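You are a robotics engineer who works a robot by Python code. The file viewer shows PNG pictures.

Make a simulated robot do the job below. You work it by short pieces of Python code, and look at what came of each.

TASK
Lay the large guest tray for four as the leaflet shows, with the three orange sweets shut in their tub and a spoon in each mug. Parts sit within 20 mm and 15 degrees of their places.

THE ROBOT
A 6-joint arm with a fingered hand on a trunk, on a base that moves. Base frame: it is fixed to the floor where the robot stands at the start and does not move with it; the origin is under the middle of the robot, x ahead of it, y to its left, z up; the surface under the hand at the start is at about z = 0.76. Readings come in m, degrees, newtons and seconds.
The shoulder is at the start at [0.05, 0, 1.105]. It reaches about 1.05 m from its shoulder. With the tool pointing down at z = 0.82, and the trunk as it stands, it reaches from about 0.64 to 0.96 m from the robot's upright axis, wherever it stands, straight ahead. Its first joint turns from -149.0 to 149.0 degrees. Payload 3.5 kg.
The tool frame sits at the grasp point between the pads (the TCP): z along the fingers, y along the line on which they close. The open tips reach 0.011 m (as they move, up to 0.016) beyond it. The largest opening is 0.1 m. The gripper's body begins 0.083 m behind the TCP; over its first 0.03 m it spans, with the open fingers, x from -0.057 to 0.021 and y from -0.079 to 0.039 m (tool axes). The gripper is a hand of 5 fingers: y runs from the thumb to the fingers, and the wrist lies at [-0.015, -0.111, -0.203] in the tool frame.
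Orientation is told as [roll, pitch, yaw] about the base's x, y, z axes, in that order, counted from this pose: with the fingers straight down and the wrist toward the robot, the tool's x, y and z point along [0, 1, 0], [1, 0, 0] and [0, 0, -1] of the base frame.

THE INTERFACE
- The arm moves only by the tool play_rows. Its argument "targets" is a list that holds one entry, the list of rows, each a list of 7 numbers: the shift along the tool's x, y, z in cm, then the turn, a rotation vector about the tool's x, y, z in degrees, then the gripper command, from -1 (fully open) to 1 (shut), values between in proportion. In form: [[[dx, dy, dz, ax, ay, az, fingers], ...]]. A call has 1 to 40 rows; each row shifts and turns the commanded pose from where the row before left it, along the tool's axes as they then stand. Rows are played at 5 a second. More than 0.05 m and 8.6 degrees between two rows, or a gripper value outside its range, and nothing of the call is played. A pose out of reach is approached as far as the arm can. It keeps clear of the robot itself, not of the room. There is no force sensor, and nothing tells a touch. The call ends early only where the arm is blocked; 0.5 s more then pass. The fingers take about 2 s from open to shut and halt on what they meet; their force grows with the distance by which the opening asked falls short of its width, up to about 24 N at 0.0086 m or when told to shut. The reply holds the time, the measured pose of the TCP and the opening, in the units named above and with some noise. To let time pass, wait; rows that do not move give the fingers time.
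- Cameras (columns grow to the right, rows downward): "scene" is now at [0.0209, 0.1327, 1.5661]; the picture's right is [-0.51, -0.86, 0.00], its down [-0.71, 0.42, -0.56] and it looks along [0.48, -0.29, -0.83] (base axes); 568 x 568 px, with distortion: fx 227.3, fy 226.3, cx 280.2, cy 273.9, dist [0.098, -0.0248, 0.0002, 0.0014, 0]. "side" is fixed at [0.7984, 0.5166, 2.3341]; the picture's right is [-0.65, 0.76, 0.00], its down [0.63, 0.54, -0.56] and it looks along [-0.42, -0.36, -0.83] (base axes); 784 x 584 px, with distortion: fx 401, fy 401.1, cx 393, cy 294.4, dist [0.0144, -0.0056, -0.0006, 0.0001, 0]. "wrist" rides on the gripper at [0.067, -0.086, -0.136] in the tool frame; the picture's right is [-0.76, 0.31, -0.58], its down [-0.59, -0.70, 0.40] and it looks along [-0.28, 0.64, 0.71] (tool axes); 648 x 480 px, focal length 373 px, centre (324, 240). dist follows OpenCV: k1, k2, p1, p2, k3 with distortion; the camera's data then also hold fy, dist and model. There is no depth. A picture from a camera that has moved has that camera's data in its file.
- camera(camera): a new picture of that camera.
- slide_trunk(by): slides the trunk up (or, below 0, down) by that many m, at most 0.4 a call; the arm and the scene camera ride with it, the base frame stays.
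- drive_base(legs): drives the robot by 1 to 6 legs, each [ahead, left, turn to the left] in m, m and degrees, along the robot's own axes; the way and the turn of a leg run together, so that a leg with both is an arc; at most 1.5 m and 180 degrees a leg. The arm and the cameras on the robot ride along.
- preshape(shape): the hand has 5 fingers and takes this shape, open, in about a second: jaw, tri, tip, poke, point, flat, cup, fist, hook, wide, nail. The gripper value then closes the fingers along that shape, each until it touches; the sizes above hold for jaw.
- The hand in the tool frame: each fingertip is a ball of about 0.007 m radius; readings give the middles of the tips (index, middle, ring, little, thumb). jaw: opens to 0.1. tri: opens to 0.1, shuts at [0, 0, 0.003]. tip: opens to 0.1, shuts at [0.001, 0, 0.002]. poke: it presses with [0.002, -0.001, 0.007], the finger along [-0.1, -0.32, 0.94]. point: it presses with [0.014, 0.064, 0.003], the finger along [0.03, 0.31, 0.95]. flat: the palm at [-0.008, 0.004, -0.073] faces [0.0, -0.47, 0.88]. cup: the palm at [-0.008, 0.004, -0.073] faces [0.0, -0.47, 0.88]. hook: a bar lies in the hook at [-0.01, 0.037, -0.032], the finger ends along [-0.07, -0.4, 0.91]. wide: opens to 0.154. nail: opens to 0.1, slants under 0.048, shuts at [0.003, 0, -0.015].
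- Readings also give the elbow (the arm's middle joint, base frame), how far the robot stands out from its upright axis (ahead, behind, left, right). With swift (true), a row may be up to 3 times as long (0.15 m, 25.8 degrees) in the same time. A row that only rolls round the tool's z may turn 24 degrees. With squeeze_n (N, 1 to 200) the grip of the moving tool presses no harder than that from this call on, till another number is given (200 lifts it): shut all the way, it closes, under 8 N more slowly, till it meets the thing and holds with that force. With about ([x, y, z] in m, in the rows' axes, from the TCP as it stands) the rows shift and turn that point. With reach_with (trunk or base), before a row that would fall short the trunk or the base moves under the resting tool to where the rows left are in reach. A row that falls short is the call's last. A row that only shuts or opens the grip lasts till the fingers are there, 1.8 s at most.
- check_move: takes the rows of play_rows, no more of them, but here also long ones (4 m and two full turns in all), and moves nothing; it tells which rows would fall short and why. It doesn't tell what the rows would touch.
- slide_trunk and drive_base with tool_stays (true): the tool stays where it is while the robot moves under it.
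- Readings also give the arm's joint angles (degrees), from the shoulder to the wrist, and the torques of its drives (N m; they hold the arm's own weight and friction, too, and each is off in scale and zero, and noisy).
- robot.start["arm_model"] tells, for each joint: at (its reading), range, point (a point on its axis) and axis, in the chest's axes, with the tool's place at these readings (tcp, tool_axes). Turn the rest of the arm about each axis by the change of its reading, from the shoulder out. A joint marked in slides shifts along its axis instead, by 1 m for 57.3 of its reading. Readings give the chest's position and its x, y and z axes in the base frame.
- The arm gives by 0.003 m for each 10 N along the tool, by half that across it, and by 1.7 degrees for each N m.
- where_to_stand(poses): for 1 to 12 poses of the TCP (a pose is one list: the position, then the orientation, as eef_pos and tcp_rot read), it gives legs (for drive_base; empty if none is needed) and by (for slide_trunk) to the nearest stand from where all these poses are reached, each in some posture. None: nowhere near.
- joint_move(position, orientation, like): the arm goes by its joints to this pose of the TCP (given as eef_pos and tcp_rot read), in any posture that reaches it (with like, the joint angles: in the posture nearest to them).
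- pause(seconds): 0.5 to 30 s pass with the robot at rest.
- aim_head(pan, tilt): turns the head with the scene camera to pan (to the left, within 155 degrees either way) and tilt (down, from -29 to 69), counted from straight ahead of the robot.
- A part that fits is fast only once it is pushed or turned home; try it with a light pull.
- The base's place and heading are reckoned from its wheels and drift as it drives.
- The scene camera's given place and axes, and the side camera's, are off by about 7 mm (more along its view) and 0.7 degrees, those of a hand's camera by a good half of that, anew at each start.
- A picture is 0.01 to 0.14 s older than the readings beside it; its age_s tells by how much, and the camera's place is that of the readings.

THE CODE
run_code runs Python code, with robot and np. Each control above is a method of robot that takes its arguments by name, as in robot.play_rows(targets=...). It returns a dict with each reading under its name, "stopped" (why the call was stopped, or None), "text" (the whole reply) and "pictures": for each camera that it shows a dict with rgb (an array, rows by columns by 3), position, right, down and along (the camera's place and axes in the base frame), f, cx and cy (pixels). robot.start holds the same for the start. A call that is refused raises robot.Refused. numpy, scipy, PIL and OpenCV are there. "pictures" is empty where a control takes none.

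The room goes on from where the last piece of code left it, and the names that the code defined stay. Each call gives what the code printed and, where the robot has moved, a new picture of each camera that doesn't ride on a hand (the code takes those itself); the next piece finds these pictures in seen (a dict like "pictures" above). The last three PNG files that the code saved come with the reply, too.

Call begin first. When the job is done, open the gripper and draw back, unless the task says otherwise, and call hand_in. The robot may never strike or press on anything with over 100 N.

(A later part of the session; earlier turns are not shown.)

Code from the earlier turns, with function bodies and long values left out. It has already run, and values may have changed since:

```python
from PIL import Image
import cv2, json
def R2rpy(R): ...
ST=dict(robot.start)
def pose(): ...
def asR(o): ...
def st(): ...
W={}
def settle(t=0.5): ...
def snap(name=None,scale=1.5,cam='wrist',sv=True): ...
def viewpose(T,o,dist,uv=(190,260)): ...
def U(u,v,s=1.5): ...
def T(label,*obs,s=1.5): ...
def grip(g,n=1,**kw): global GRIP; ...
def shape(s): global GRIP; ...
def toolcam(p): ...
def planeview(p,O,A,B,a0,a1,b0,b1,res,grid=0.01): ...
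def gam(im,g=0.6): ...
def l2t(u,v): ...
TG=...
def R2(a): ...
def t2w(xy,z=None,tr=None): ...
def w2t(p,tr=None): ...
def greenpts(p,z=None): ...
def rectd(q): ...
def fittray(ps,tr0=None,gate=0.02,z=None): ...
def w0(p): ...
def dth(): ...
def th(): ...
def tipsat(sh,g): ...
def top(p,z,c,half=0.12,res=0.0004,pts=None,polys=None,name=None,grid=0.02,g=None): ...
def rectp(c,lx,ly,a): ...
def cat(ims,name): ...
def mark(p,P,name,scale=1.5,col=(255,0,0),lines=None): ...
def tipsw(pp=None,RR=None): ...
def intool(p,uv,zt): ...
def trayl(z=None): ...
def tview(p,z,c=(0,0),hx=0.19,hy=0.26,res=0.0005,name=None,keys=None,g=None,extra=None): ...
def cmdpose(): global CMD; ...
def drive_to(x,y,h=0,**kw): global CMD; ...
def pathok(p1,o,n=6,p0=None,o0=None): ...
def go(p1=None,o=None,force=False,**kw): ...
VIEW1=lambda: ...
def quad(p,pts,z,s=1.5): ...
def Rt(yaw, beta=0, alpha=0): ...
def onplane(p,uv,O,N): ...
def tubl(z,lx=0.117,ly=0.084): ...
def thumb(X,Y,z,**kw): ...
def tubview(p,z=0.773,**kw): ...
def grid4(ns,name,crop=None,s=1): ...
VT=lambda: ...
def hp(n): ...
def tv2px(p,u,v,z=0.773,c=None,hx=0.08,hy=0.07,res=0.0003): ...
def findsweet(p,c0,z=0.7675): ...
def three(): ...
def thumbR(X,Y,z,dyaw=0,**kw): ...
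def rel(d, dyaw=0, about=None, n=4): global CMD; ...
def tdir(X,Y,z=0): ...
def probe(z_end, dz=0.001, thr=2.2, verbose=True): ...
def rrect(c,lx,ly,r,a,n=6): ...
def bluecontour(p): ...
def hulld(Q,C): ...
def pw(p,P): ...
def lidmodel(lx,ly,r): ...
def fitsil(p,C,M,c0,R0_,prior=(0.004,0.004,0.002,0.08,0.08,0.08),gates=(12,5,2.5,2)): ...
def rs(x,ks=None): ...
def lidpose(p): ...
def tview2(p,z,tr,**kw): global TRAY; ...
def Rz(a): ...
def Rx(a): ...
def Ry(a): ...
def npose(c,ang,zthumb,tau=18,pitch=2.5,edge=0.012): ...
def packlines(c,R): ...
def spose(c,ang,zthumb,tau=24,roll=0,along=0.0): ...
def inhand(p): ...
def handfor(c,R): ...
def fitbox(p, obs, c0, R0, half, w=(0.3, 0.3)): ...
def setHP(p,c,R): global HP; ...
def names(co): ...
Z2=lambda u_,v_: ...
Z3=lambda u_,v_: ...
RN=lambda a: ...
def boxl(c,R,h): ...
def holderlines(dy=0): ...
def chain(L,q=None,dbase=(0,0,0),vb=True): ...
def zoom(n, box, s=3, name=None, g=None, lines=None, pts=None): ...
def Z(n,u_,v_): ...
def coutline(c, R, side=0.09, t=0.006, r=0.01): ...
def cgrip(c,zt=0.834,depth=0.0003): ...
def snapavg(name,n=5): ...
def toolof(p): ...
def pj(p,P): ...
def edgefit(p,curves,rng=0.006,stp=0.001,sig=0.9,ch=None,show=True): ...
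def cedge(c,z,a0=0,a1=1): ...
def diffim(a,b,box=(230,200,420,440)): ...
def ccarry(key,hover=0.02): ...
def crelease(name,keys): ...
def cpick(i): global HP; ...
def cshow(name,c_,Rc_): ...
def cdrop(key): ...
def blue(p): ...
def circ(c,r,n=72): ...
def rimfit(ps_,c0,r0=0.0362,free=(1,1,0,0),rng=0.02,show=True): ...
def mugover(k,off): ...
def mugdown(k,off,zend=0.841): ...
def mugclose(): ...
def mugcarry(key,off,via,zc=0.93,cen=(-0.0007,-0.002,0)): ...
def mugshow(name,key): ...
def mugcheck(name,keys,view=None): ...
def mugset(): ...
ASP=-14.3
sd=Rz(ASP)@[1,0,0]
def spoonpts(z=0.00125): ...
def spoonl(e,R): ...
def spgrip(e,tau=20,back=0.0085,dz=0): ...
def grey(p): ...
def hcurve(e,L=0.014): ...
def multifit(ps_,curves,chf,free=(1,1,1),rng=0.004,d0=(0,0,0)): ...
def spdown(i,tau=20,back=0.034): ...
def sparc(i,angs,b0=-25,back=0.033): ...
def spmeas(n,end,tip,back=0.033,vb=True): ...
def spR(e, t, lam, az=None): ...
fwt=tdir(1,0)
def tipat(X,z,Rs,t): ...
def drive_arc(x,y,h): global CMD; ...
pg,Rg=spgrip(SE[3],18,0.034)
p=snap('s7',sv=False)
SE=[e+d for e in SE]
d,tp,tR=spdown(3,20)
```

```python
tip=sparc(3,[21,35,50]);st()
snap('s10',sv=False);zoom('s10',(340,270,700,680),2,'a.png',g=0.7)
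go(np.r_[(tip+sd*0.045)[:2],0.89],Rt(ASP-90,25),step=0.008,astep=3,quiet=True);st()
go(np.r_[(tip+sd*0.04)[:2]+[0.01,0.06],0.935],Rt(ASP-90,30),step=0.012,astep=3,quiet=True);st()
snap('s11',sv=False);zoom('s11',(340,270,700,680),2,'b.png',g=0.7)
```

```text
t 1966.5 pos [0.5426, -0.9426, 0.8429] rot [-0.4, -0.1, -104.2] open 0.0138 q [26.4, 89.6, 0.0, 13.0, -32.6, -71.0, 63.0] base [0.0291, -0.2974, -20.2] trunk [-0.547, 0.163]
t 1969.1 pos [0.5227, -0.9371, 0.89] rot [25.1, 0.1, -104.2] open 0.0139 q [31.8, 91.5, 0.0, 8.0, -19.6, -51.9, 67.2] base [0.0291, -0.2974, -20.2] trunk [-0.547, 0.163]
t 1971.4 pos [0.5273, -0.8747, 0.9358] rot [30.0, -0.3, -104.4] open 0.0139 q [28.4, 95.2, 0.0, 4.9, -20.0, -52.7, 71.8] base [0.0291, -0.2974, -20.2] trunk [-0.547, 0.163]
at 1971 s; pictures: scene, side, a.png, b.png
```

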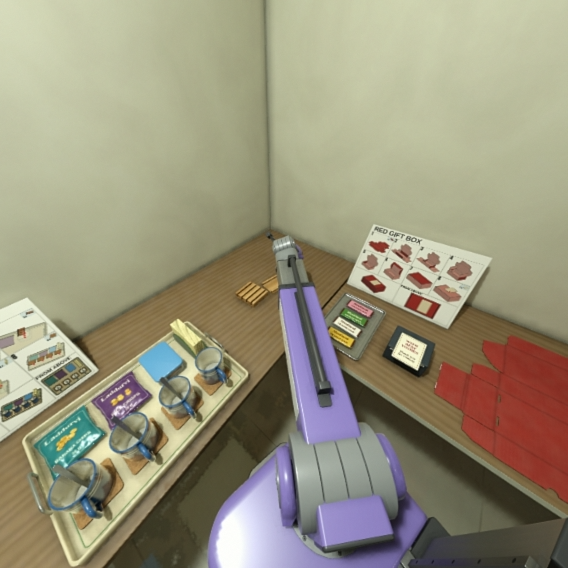

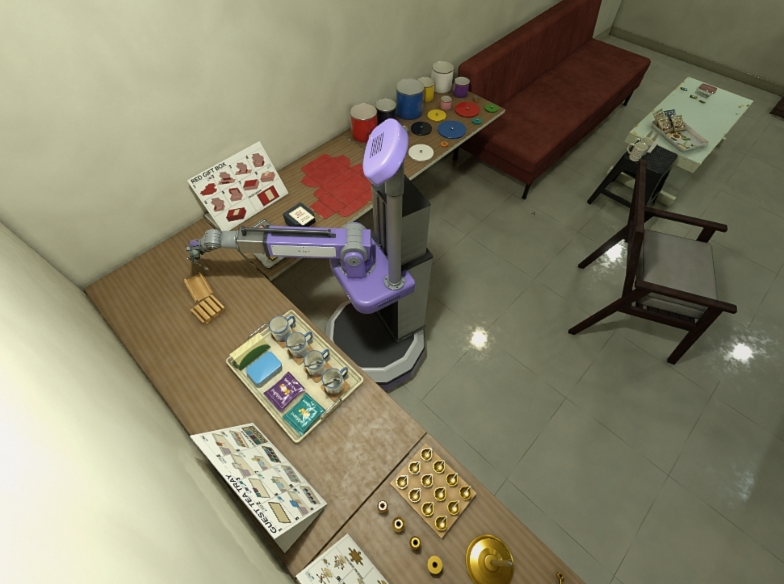

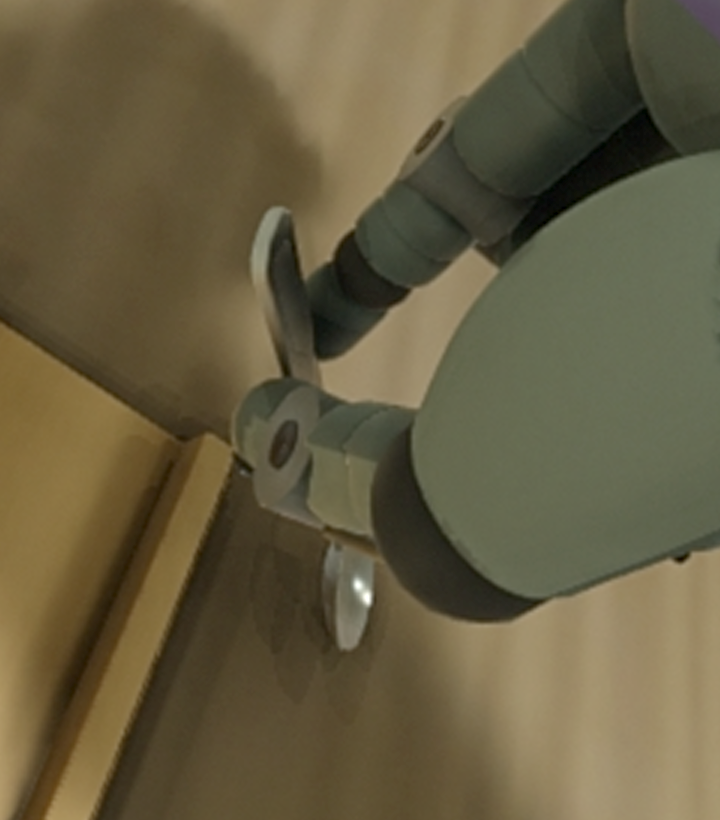

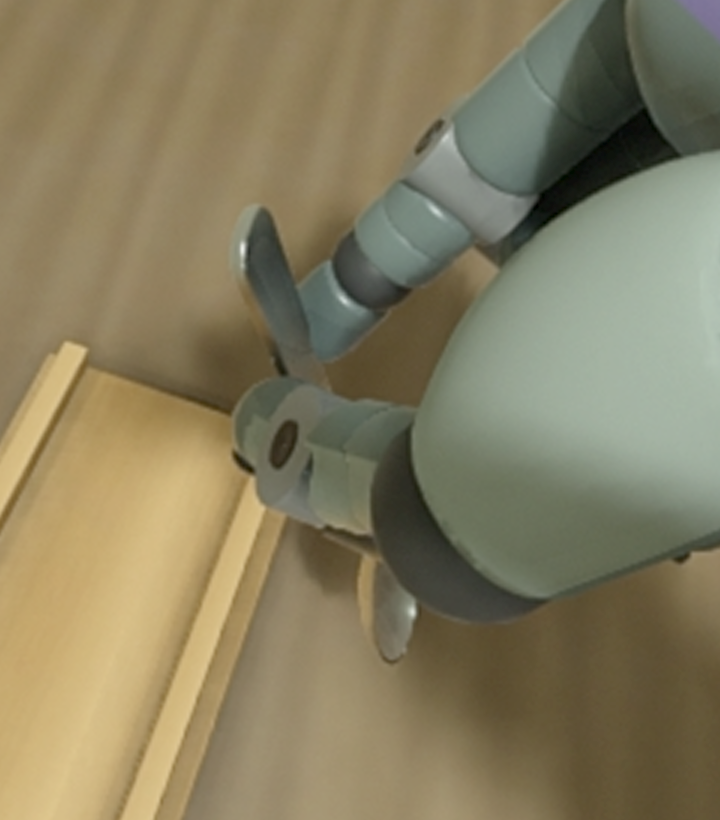

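```python
drive_arc(-0.185,-0.235,0)
snap('s11',sv=False);zoom('s11',(340,270,700,680),2,'b.png',g=0.7)
e_,t_=spmeas('s11',(469,374),(535,599))
Rs=spR(e_,t_,22);print(R2rpy(Rs))
MC=np.r_[t2w(TG['c4'],0.868)]+[-0.004,0.004,0];print(MC)
ph=tipat(-0.012,0.895,Rs,t_);print(ph)
err=chain([(np.array([0.495,-0.56,1.005]),Rs),(np.r_[ph[:2],1.0],Rs),(ph,Rs),(tipat(-0.026,0.776,Rs,t_),Rs)],vb=True)
assert err<0.05
go([0.495,-0.56,1.005],Rs,step=0.015,astep=3,quiet=True)
go(np.r_[ph[:2],1.005],Rs,step=0.02,quiet=True);go(ph,Rs,step=0.01,quiet=True);st()
p=snap('u1',sv=False);x=rimfit([p],MC,0.0365,rng=0.02)
zoom('u1',(330,300,700,720),2,'a.png',g=0.7,lines=[circ(x[:3],x[3])])
```

```text
None
t 1973.7 pos [0.4816, -0.5952, 0.9347] rot [30.1, -0.2, -83.6] open 0.0139 q [28.4, 95.2, 0.0, 4.9, -19.9, -52.6, 71.7] base [-0.1908, -0.2352, 0.5] trunk [-0.547, 0.163]
fit [40.2  4.2 33.5 -0.1  0.5 -0.4] res [-0.1  0.2 -0.1  0.1] end [ 0.0261  0.0042 -0.019 ] tip [-0.0778 -0.0033  0.0691]
[ 27.6488  -2.9384 -93.0117]
[ 0.4857 -0.3763  0.868 ]
[ 0.5106 -0.3756  0.9924]
[ 0.495 -0.56   1.005] [ 21. 102.   0.   6. -33. -67.  85.] err 0.0 min|q6| 999 wrist [ 0.394 -0.435  1.172] cam [ 0.498 -0.461  1.153]
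[ 0.511 -0.376  1.   ] [  2. 102.   0.   5. -41. -78. 100.] err 0.0 min|q6| 68 wrist [ 0.41  -0.25   1.167] cam [ 0.514 -0.277  1.148]
[ 0.511 -0.376  0.992] [  2. 101.   0.   5. -41. -77. 101.] err 0.0 min|q6| 77 wrist [ 0.41  -0.25   1.159] cam [ 0.514 -0.277  1.141]
[ 0.497 -0.375  0.873] [  2.  89.   0.   3. -44. -68. 109.] err 0.0 min|q6| 68 wrist [ 0.396 -0.249  1.04 ] cam [ 0.5   -0.276  1.022]
t 1980.1 pos [0.5107, -0.3765, 0.993] rot [27.6, -2.9, -92.9] open 0.0139 q [2.3, 101.1, 0.0, 4.7, -41.3, -77.2, 100.5] base [-0.1907, -0.2352, 0.5] trunk [-0.547, 0.163]
rim [ 0.4872 -0.3775  0.868   0.0365] 0.376
at 1980 s; pictures: scene, side, b.png, a.png
```

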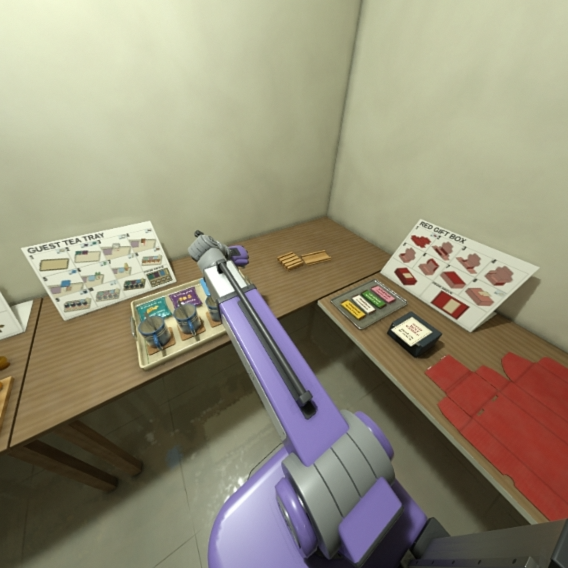

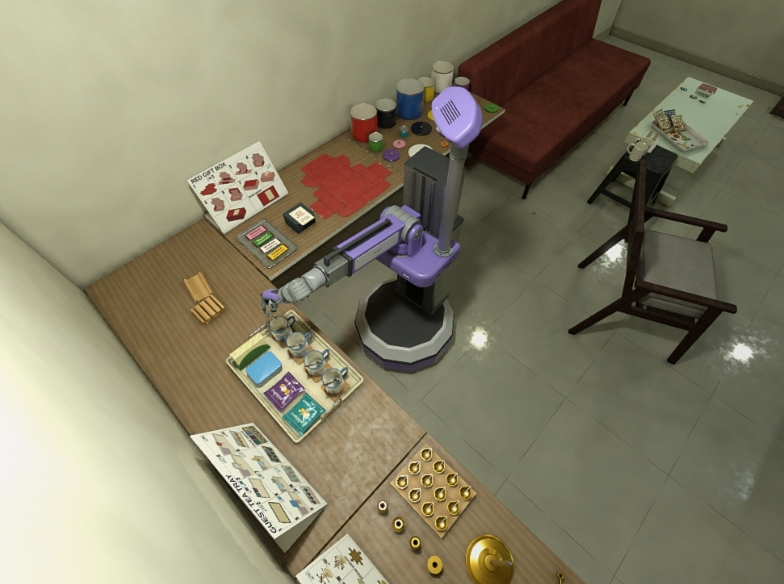

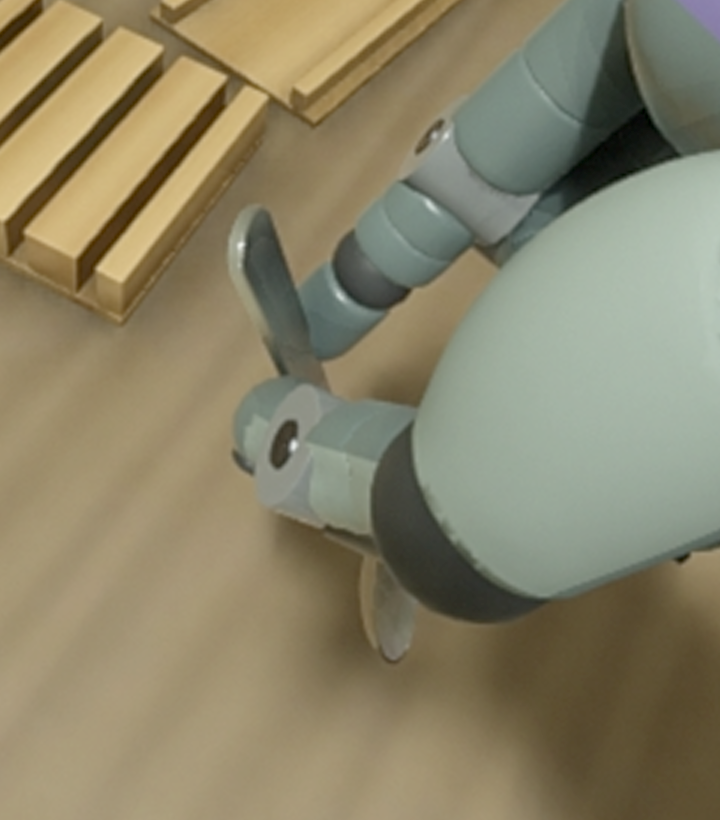

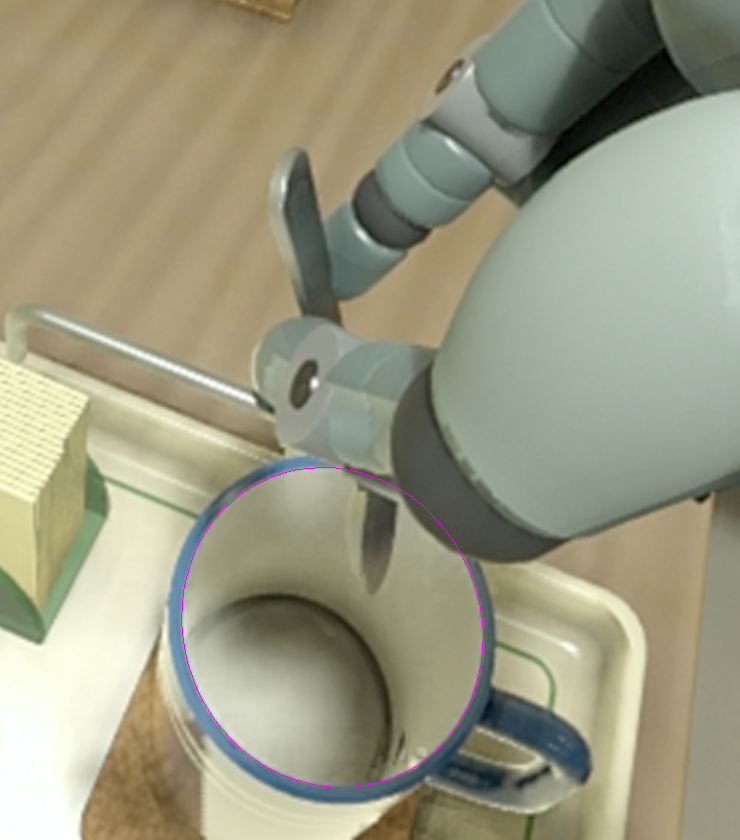

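```python
MC=x[:3].copy()
e_,t_=spmeas('u1',(478,375),(517,597))
Rs=spR(e_,t_,19);print(R2rpy(Rs))
go(tipat(-0.012,0.885,Rs,t_),Rs,step=0.008,astep=2,quiet=True)
go(tipat(-0.020,0.80,Rs,t_),Rs,step=0.008,astep=2,quiet=True);st()
p=snap('u2',sv=False);x=rimfit([p],MC,0.0365,rng=0.006)
zoom('u2',(330,300,700,680),2.5,'a.png',g=0.7,lines=[circ(x[:3],x[3])])
```

```text
fit [44.7  5.2 33.4 -0.1  0.4 -0.4] res [-0.1  0.1 -0.1  0. ] end [ 0.0242  0.0045 -0.0208] tip [-0.0725 -0.0044  0.0751]
[ 26.1822  -3.5008 -92.993 ]
t 1984.4 pos [0.4987, -0.3762, 0.9] rot [26.3, -3.5, -92.9] open 0.0139 q [2.2, 91.8, 0.0, 3.7, -43.4, -71.3, 106.2] base [-0.1907, -0.2352, 0.5] trunk [-0.547, 0.163]
rim [ 0.486  -0.3773  0.868   0.0365] 0.326
at 1984 s; pictures: scene, side, a.png
```

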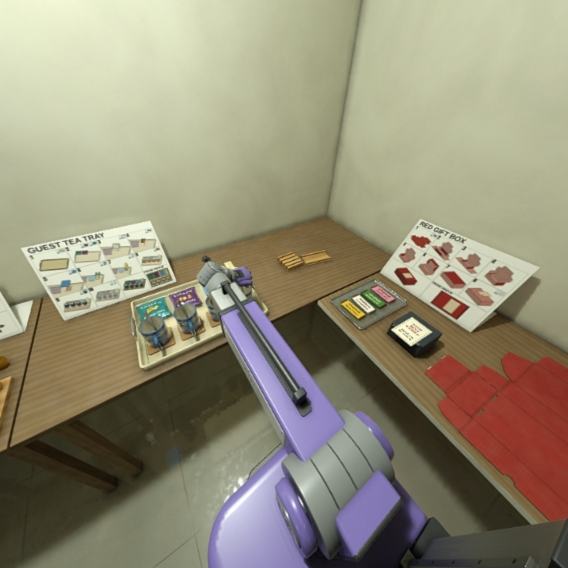

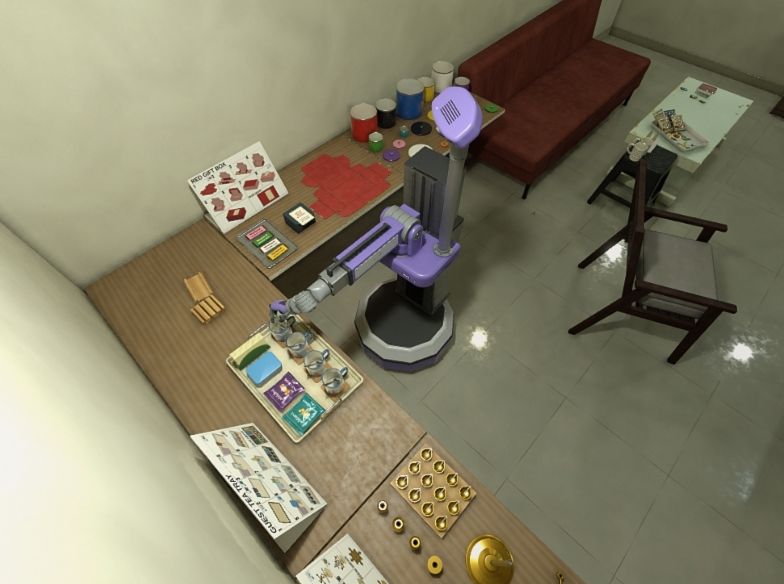

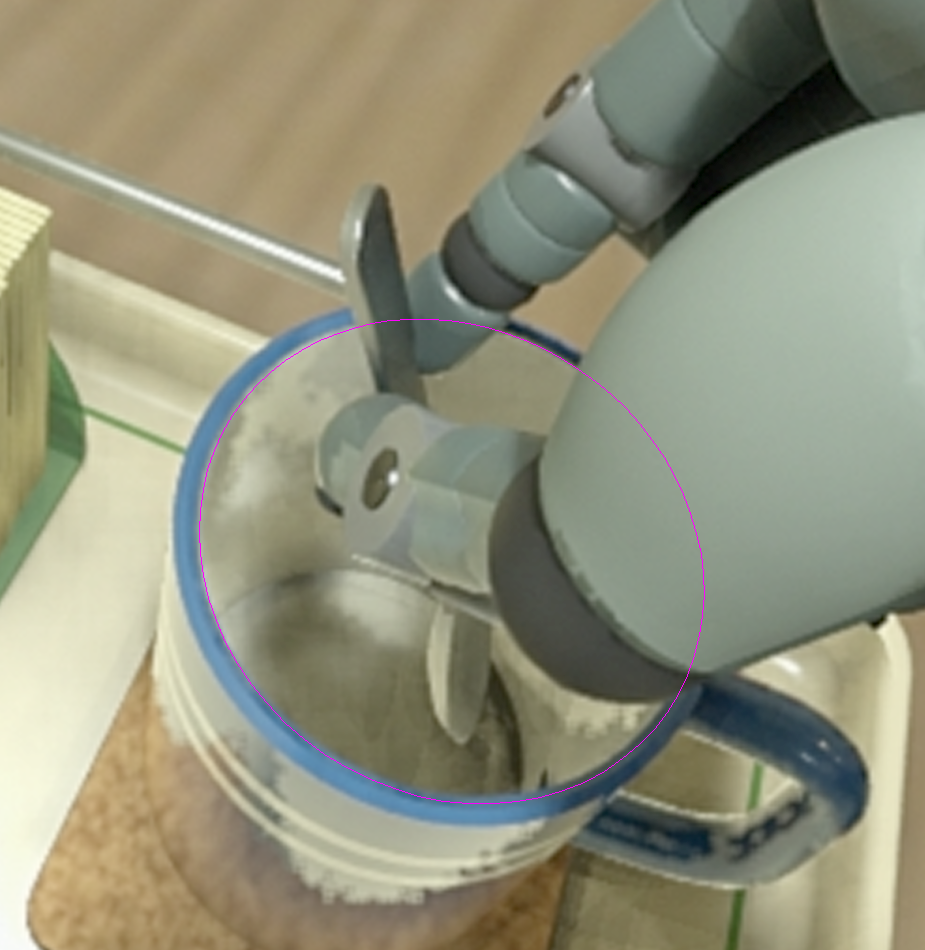

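```python
MC=x[:3].copy()
e_,t_=spmeas('u2',(479,374),(515,597))
Rs=spR(e_,t_,19);print(R2rpy(Rs))
go(tipat(-0.024,0.782,Rs,t_),Rs,step=0.005,astep=2,quiet=True);st()
zz=probe(tipat(-0.024,0.7755,Rs,t_)[2],0.001,0.8)
tt=(tipsw()[[0,4]]-MC)@Rz(th());print(tt.round(4))
dx=float(np.clip(0.0185-tt[:,0].mean(),0.003,0.009))
rel(fwt*dx+[0,0,-dx*0.36],n=5);print(ST['joint torques'])
snap('u4',sv=False);zoom('u4',(330,300,700,680),2,'a.png',g=0.7)
grip(0.68,n=4,squeeze_n=200);st()
snap('u5',sv=False);zoom('u5',(330,300,700,680),2,'b.png',g=0.7)
```

```text
fit [45.1  5.5 33.7  0.1  0.5 -0.4] res [-0.1  0.2 -0.   0.1] end [ 0.0242  0.0045 -0.0214] tip [-0.0717 -0.0047  0.0753]
[ 25.7086  -3.6758 -92.9325]
t 1986.2 pos [0.493, -0.3752, 0.881] rot [25.5, -3.8, -93.0] open 0.0139 q [2.0, 89.8, 0.0, 3.5, -44.1, -70.8, 107.4] base [-0.1907, -0.2352, 0.5] trunk [-0.547, 0.163]
0.88 0.8803 14.31 | 0.879 0.8796 14.29 | 0.878 0.8776 14.77 | 0.877 0.877 14.72 | 0.876 0.8777 14.4 | 0.875 0.8763 14.31 | 0.874 0.8747 14.44 | 
[[ 0.0106 -0.0094  0.0054]
 [ 0.0084  0.0106  0.0035]]
[-0.38, 13.73, -0.36, -1.23, -1.01, 0.06, -0.04]
t 1996.6 pos [0.5028, -0.376, 0.8708] rot [25.5, -3.8, -93.1] open 0.0209 q [2.1, 88.8, 0.0, 4.0, -44.3, -70.0, 108.1] base [-0.1907, -0.2352, 0.5] trunk [-0.547, 0.163]
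at 1997 s; pictures: scene, side, a.png, b.png
```

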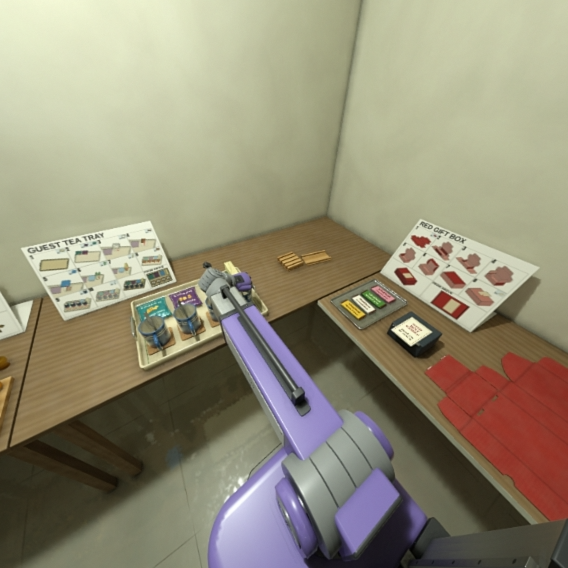

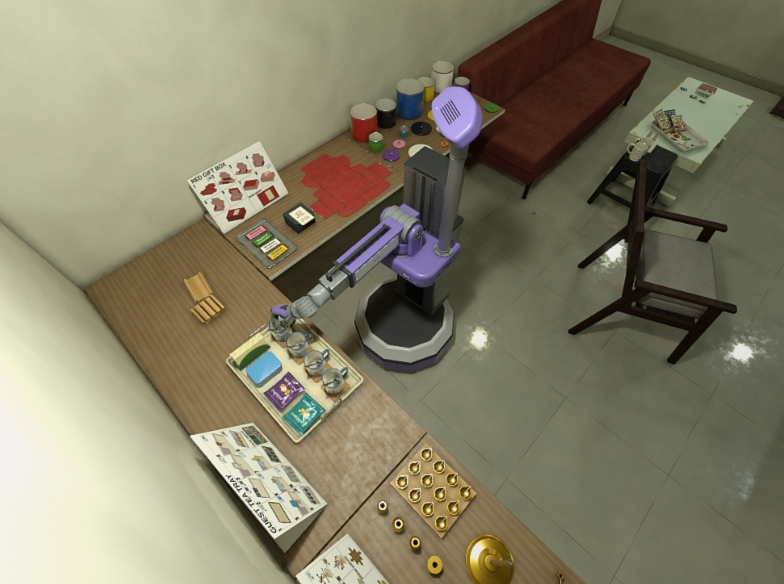

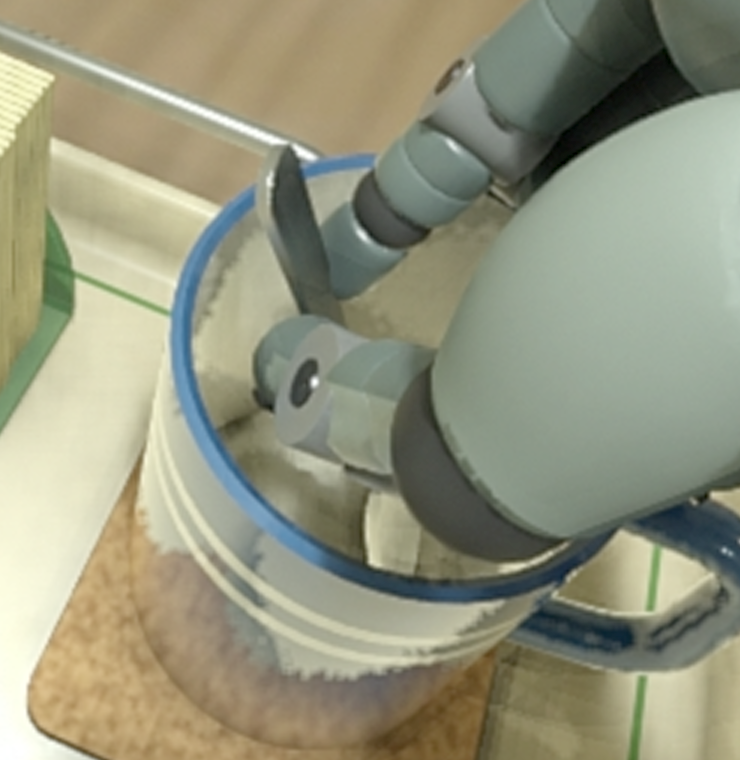

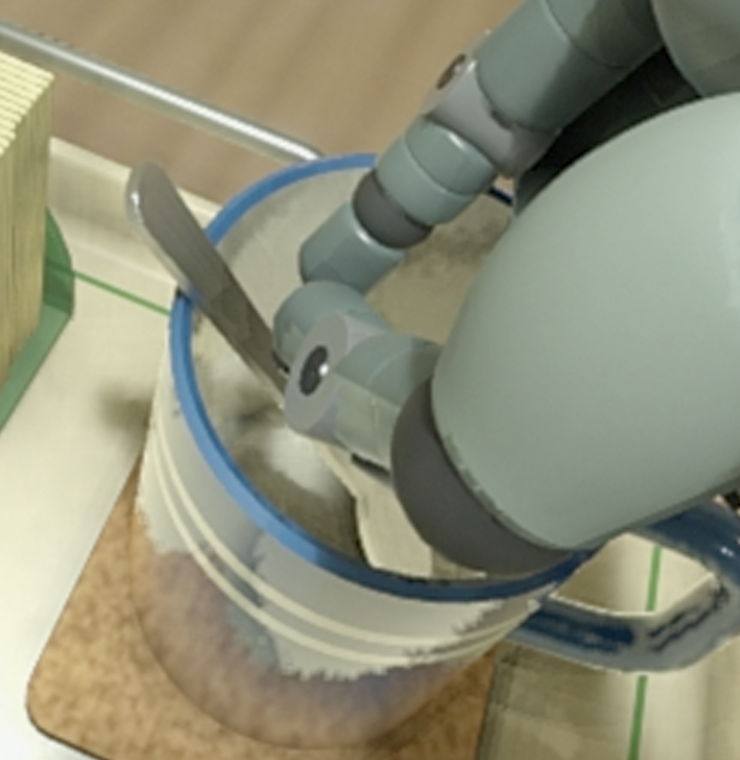

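```python
print(np.array(ST['fingertips']))
snap('u5',sv=False);zoom('u5',(330,300,700,680),2,'a.png',g=0.7)
rel(-fwt*0.004+[0,0,0.008],n=3);st();print(np.array(ST['fingertips']))
snap('u5',sv=False);zoom('u5',(330,300,700,680),2,'b.png',g=0.7)
```

```text
[[ 0.0016  0.0102  0.0024]
 [-0.0085 -0.014  -0.0395]
 [-0.023  -0.0182 -0.047 ]
 [-0.0323 -0.0157 -0.055 ]
 [ 0.001  -0.0012 -0.0009]]
t 1998.3 pos [0.4993, -0.3766, 0.8778] rot [25.5, -3.8, -93.0] open 0.0161 q [2.1, 89.5, 0.0, 3.8, -44.2, -70.5, 107.5] base [-0.1907, -0.2352, 0.5] trunk [-0.547, 0.163]
[[ 0.0009  0.015   0.0029]
 [-0.009  -0.012  -0.033 ]
 [-0.0233 -0.0155 -0.0404]
 [-0.033  -0.0161 -0.0496]
 [-0.0008 -0.0159  0.0031]]
at 1998 s; pictures: scene, side, a.png, b.png
```

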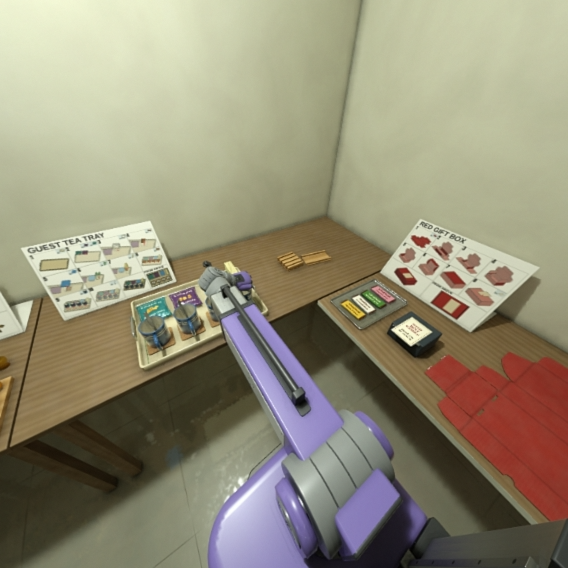

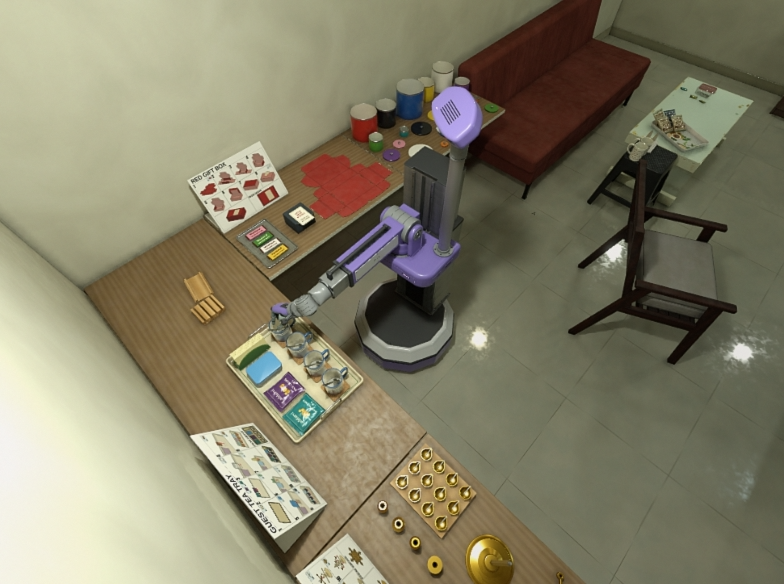

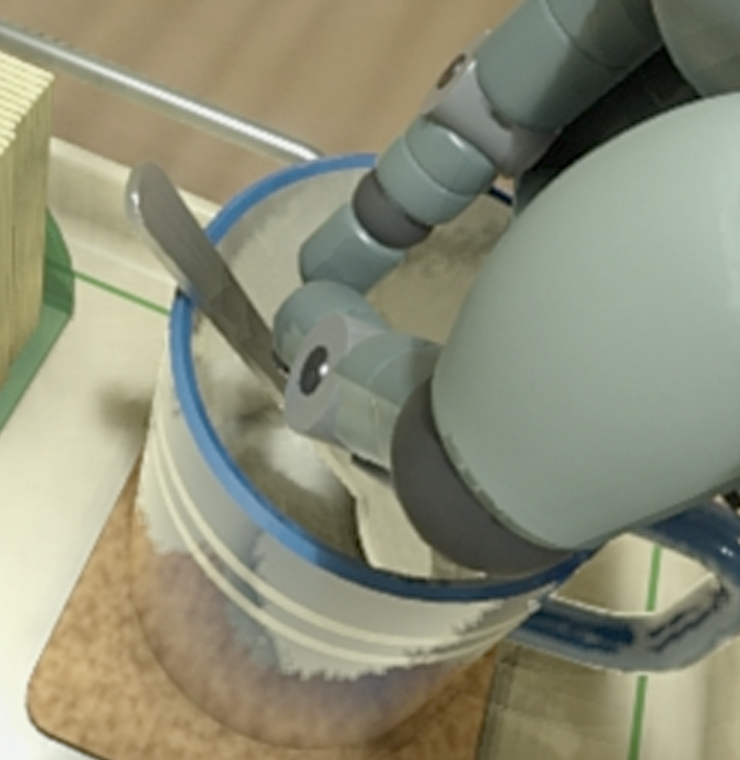

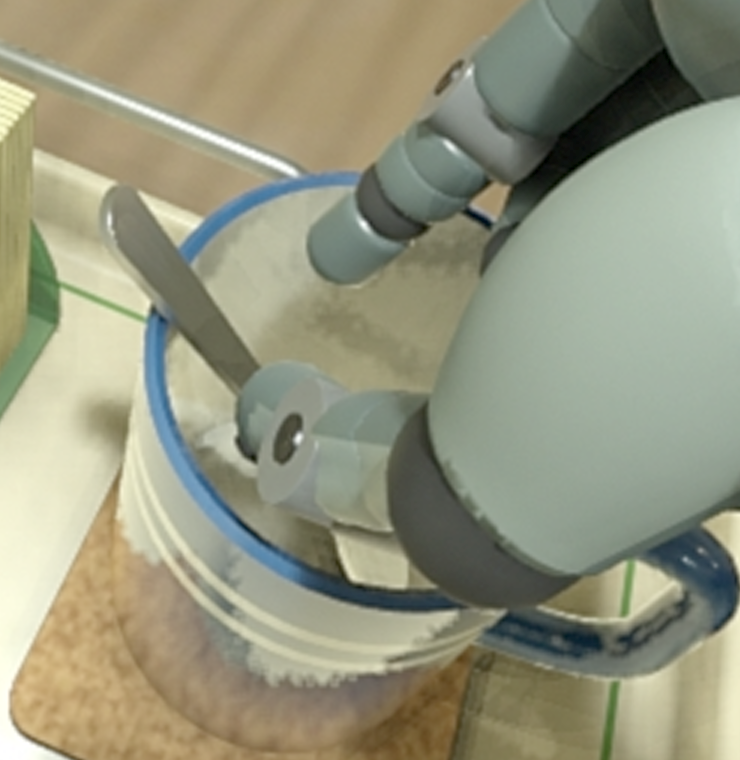

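```python
rel(-fwt*0.004+[0,0,0.015],n=3);rel(-fwt*0.005+[0,0,0.07],n=6)
p_,_=pose();go(np.r_[p_[:2],1.02],quiet=True)
for v in [([0.48,-0.36,1.02],[0,22,-35]),([0.48,-0.16,1.02],[0,22,-35])]:
    print(chain([(np.array(v[0]),asR(v[1]))],vb=True))
print(TG);print(list(W.keys()))
```

```text
[ 0.48 -0.36  1.02] [ 12. 108.   0.   9.  -6. -94.  22.] err 0.0 min|q6| 999 wrist [ 0.449 -0.357  1.25 ] cam [ 0.492 -0.284  1.181]
2.067307747895733e-14
[ 0.48 -0.16  1.02] [ -7. 108.   0.   9. -10. -97.  40.] err 0.0 min|q6| 999 wrist [ 0.449 -0.157  1.25 ] cam [ 0.492 -0.084  1.181]
3.836919487509568e-10
{'teal': array([0.0814, 0.1656]), 'purple': array([0.0812, 0.0448]), 'tub': array([ 0.0819, -0.0853]), 'holder': array([ 0.0779, -0.1862]), 'c1': array([-0.0746,  0.1692]), 'c2': array([-0.0742,  0.0574]), 'c3': array([-0.0743, -0.0543]), 'c4': array([-0.0739, -0.1663])}
['l0', 'l1', 'l2', 'w0', 'l3', 'l4', 'l5', 'l6', 'l7', 'l8', 's1', 's2', 's3', 's4', 's5', 's6', 's7', 's8', 's9', 's10', 'h_wide', 'h_jaw', 'h_tri', 'h_tip', 'h_nail', 'h_open', 't1', 't2', 't3', 't4', 't5', 't6', 't7', 't8', 't9', 't10', 't11', 'p0', 'p1', 'p2', 'p3', 'p4', 'p5', 'p6', 'p7', 'u0', 'u1', 'u2', 'u3', 'u4', 'u5', 'v0', 'v1', 'v2', 'v3', 'v4', 'v5', 'v6', 'v7', 'v8', 'v9', 'v10', 'v11', 'v12', 'v13', 'v14', 'v15', 'v16', 'v17', 'v18', 'x0', 'x1', 'x2', 'x3', 'v19', 'v20', 'y0', 'y1', 'y2', 'y3', 'y4', 'y5', 'y6', 'y7', 'y8', 'y9', 'y10', 'y11', 'z0', 'z1', 'z2', 'z3', 'z4', 'z5', 'z6', 'z7', 'z8', 'q0', 'q1', 'q2', 'd0', 'd1', 'd2', 'd3', 'd4', 'd5', 'd6', 'd7', 'n0', 'n1', 'n2', 'n3', 'h9', 'h10', 'h11', 'h12', 'n4', 'n5', 'n6', 'n7', 'n8', 'n9', 'n10', 'n11', 'n12', 'n13', 'n14', 'n15', 'n16', 'n17', 'n18', 'n19', 'n20', 'n21', 'n22', 'n23', 'n24', 'n25', 'n26', 'n27', 'n28', 'n29', 'n30', 'n31',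 'n32', 'n33', 'n34', 'n35', 'n36', 'n37', 'n38', 'n39', 'n40', 'r1', 'r2', 'r3', 'k1', 'k2', 'k3', 'k4', 'k5', 'k6', 'tmp', 'k7', 'k8', 'k9', 'k10', 'k11', 'k12', 'k13', 'm1', 'm2', 'm3', 'm4', 'm5', 'm6', 'm7', 'm8', 'm9', 'm10', 'm11', 'm12', 'm13', 'm14', 's11', 's12', 's13', 's14', 's15', 's16', 's17', 's18', 's19', 'u6']
at 2003 s; pictures: scene, side
```

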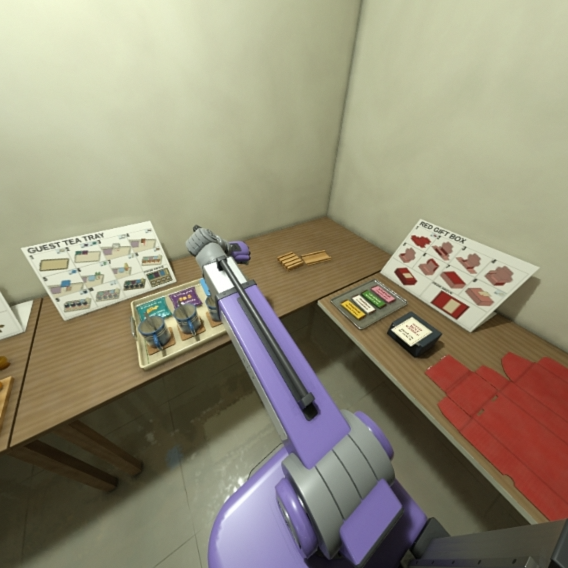

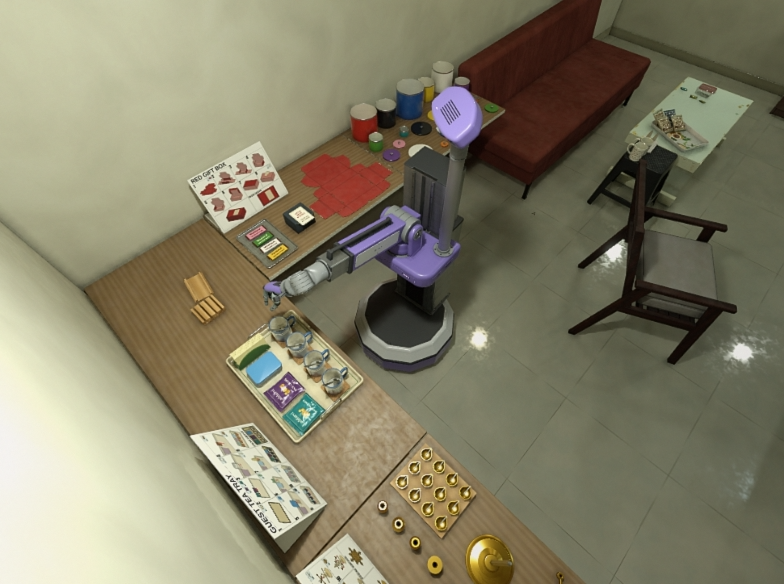

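```python
go([0.48,-0.36,1.02],[0,22,-35],quiet=True);snap('f1')
go([0.48,-0.16,1.02],[0,22,-35],quiet=True);snap('f2')
tr=fittray([W['f1'],W['f2']],gate=0.01)
for n,ks in (('f1',['c3','c4']),('f2',['c1','c2'])):
    for k in ks:
        x=rimfit([W[n]],t2w(TG[k],0.868),0.0365,rng=0.012);print(k,'off mm',((w2t(x[None,:2],tr)[0]-TG[k])*1000).round(1))
```

```text
tray [ 0.572  -0.2153] -4.54 n back/front/left/right 244 868 198 141 rms 0.88
rim [ 0.4916 -0.2655  0.868   0.0365] 0.477
c3 off mm [-1.9 -2.1]
rim [ 0.4859 -0.3782  0.868   0.0365] 0.397
c4 off mm [ 0.9 -2.9]
rim [ 0.511  -0.0404  0.868   0.0365] 0.454
c1 off mm [-0.1  0.3]
rim [ 0.5033 -0.1503  0.868   0.0365] 0.419
c2 off mm [0.5 1.9]
at 2009 s; pictures: scene, side, f1.png, f2.png
```

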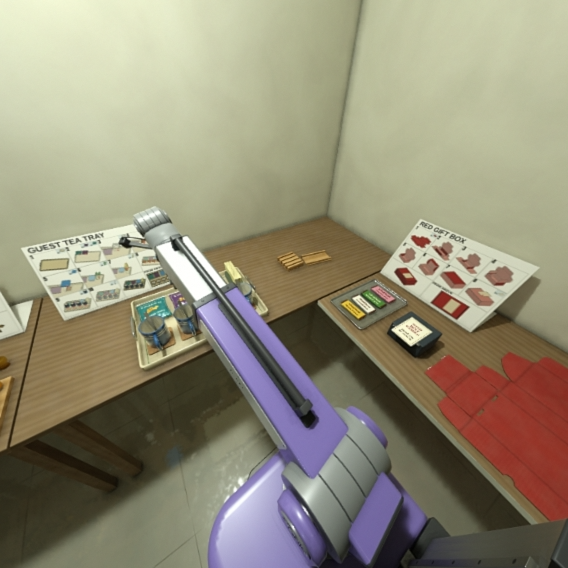

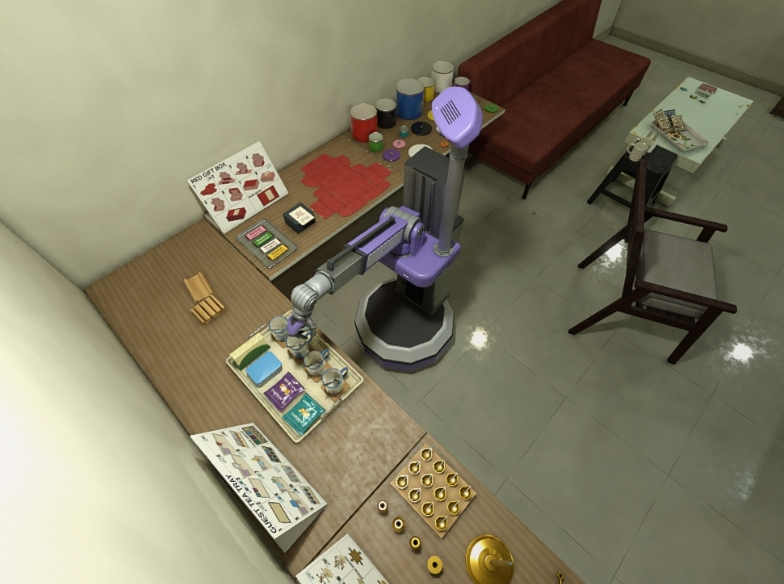

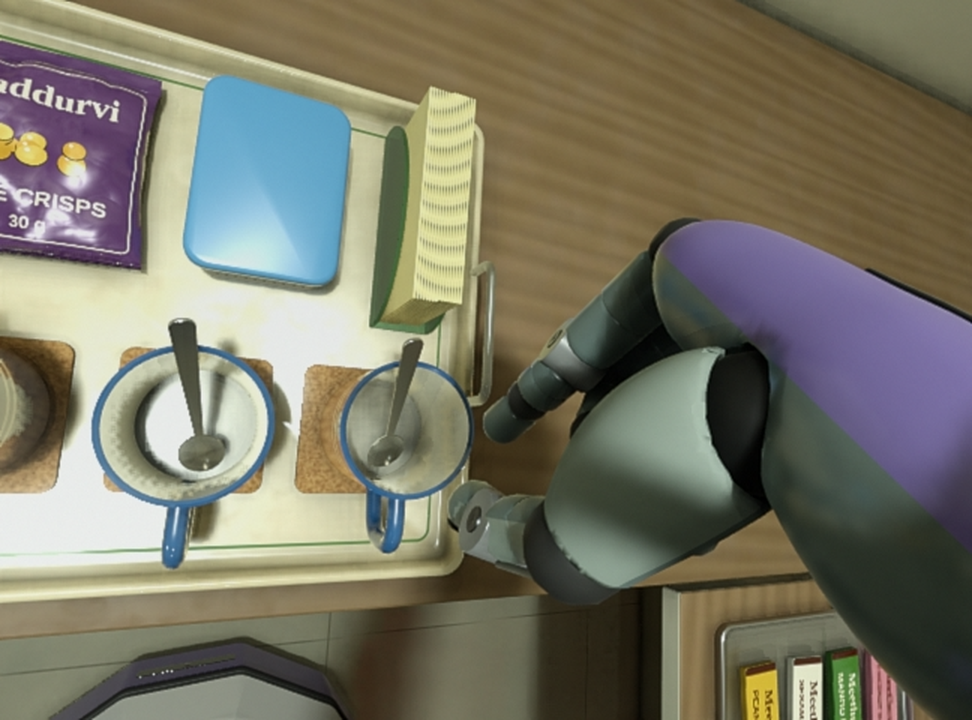

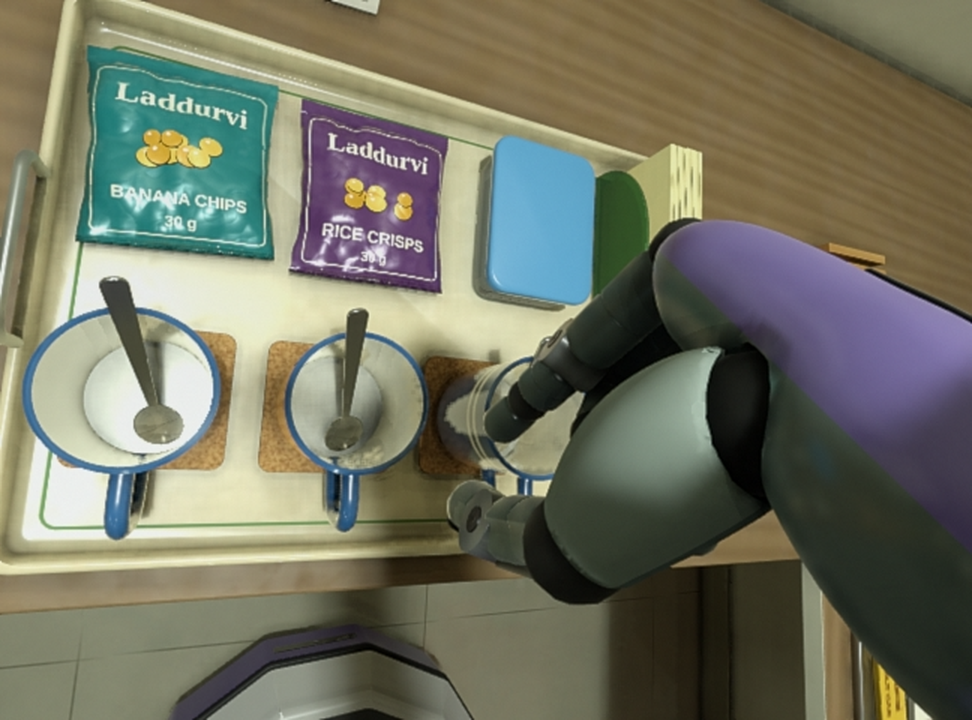

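```python
ims=[cv2.resize(W[k]['rgb'],None,fx=0.75,fy=0.75,interpolation=cv2.INTER_AREA) for k in ['l0','l1','l2','l3','l4','l5','l6','l7','l8']]
h=min(i.shape[0] for i in ims);w=min(i.shape[1] for i in ims);ims=[i[:h,:w] for i in ims]
Image.fromarray(np.vstack([np.hstack(ims[i:i+3]) for i in (0,3,6)])).save('a.png')
tview2(W['f2'],0.775,tr,name='b.png',keys=['teal','purple','c1','c2'])
tview2(W['f1'],0.812,tr,name='c.png',keys=['tub','holder'])
```

```text
at 2009 s; pictures: a.png, b.png, c.png
```

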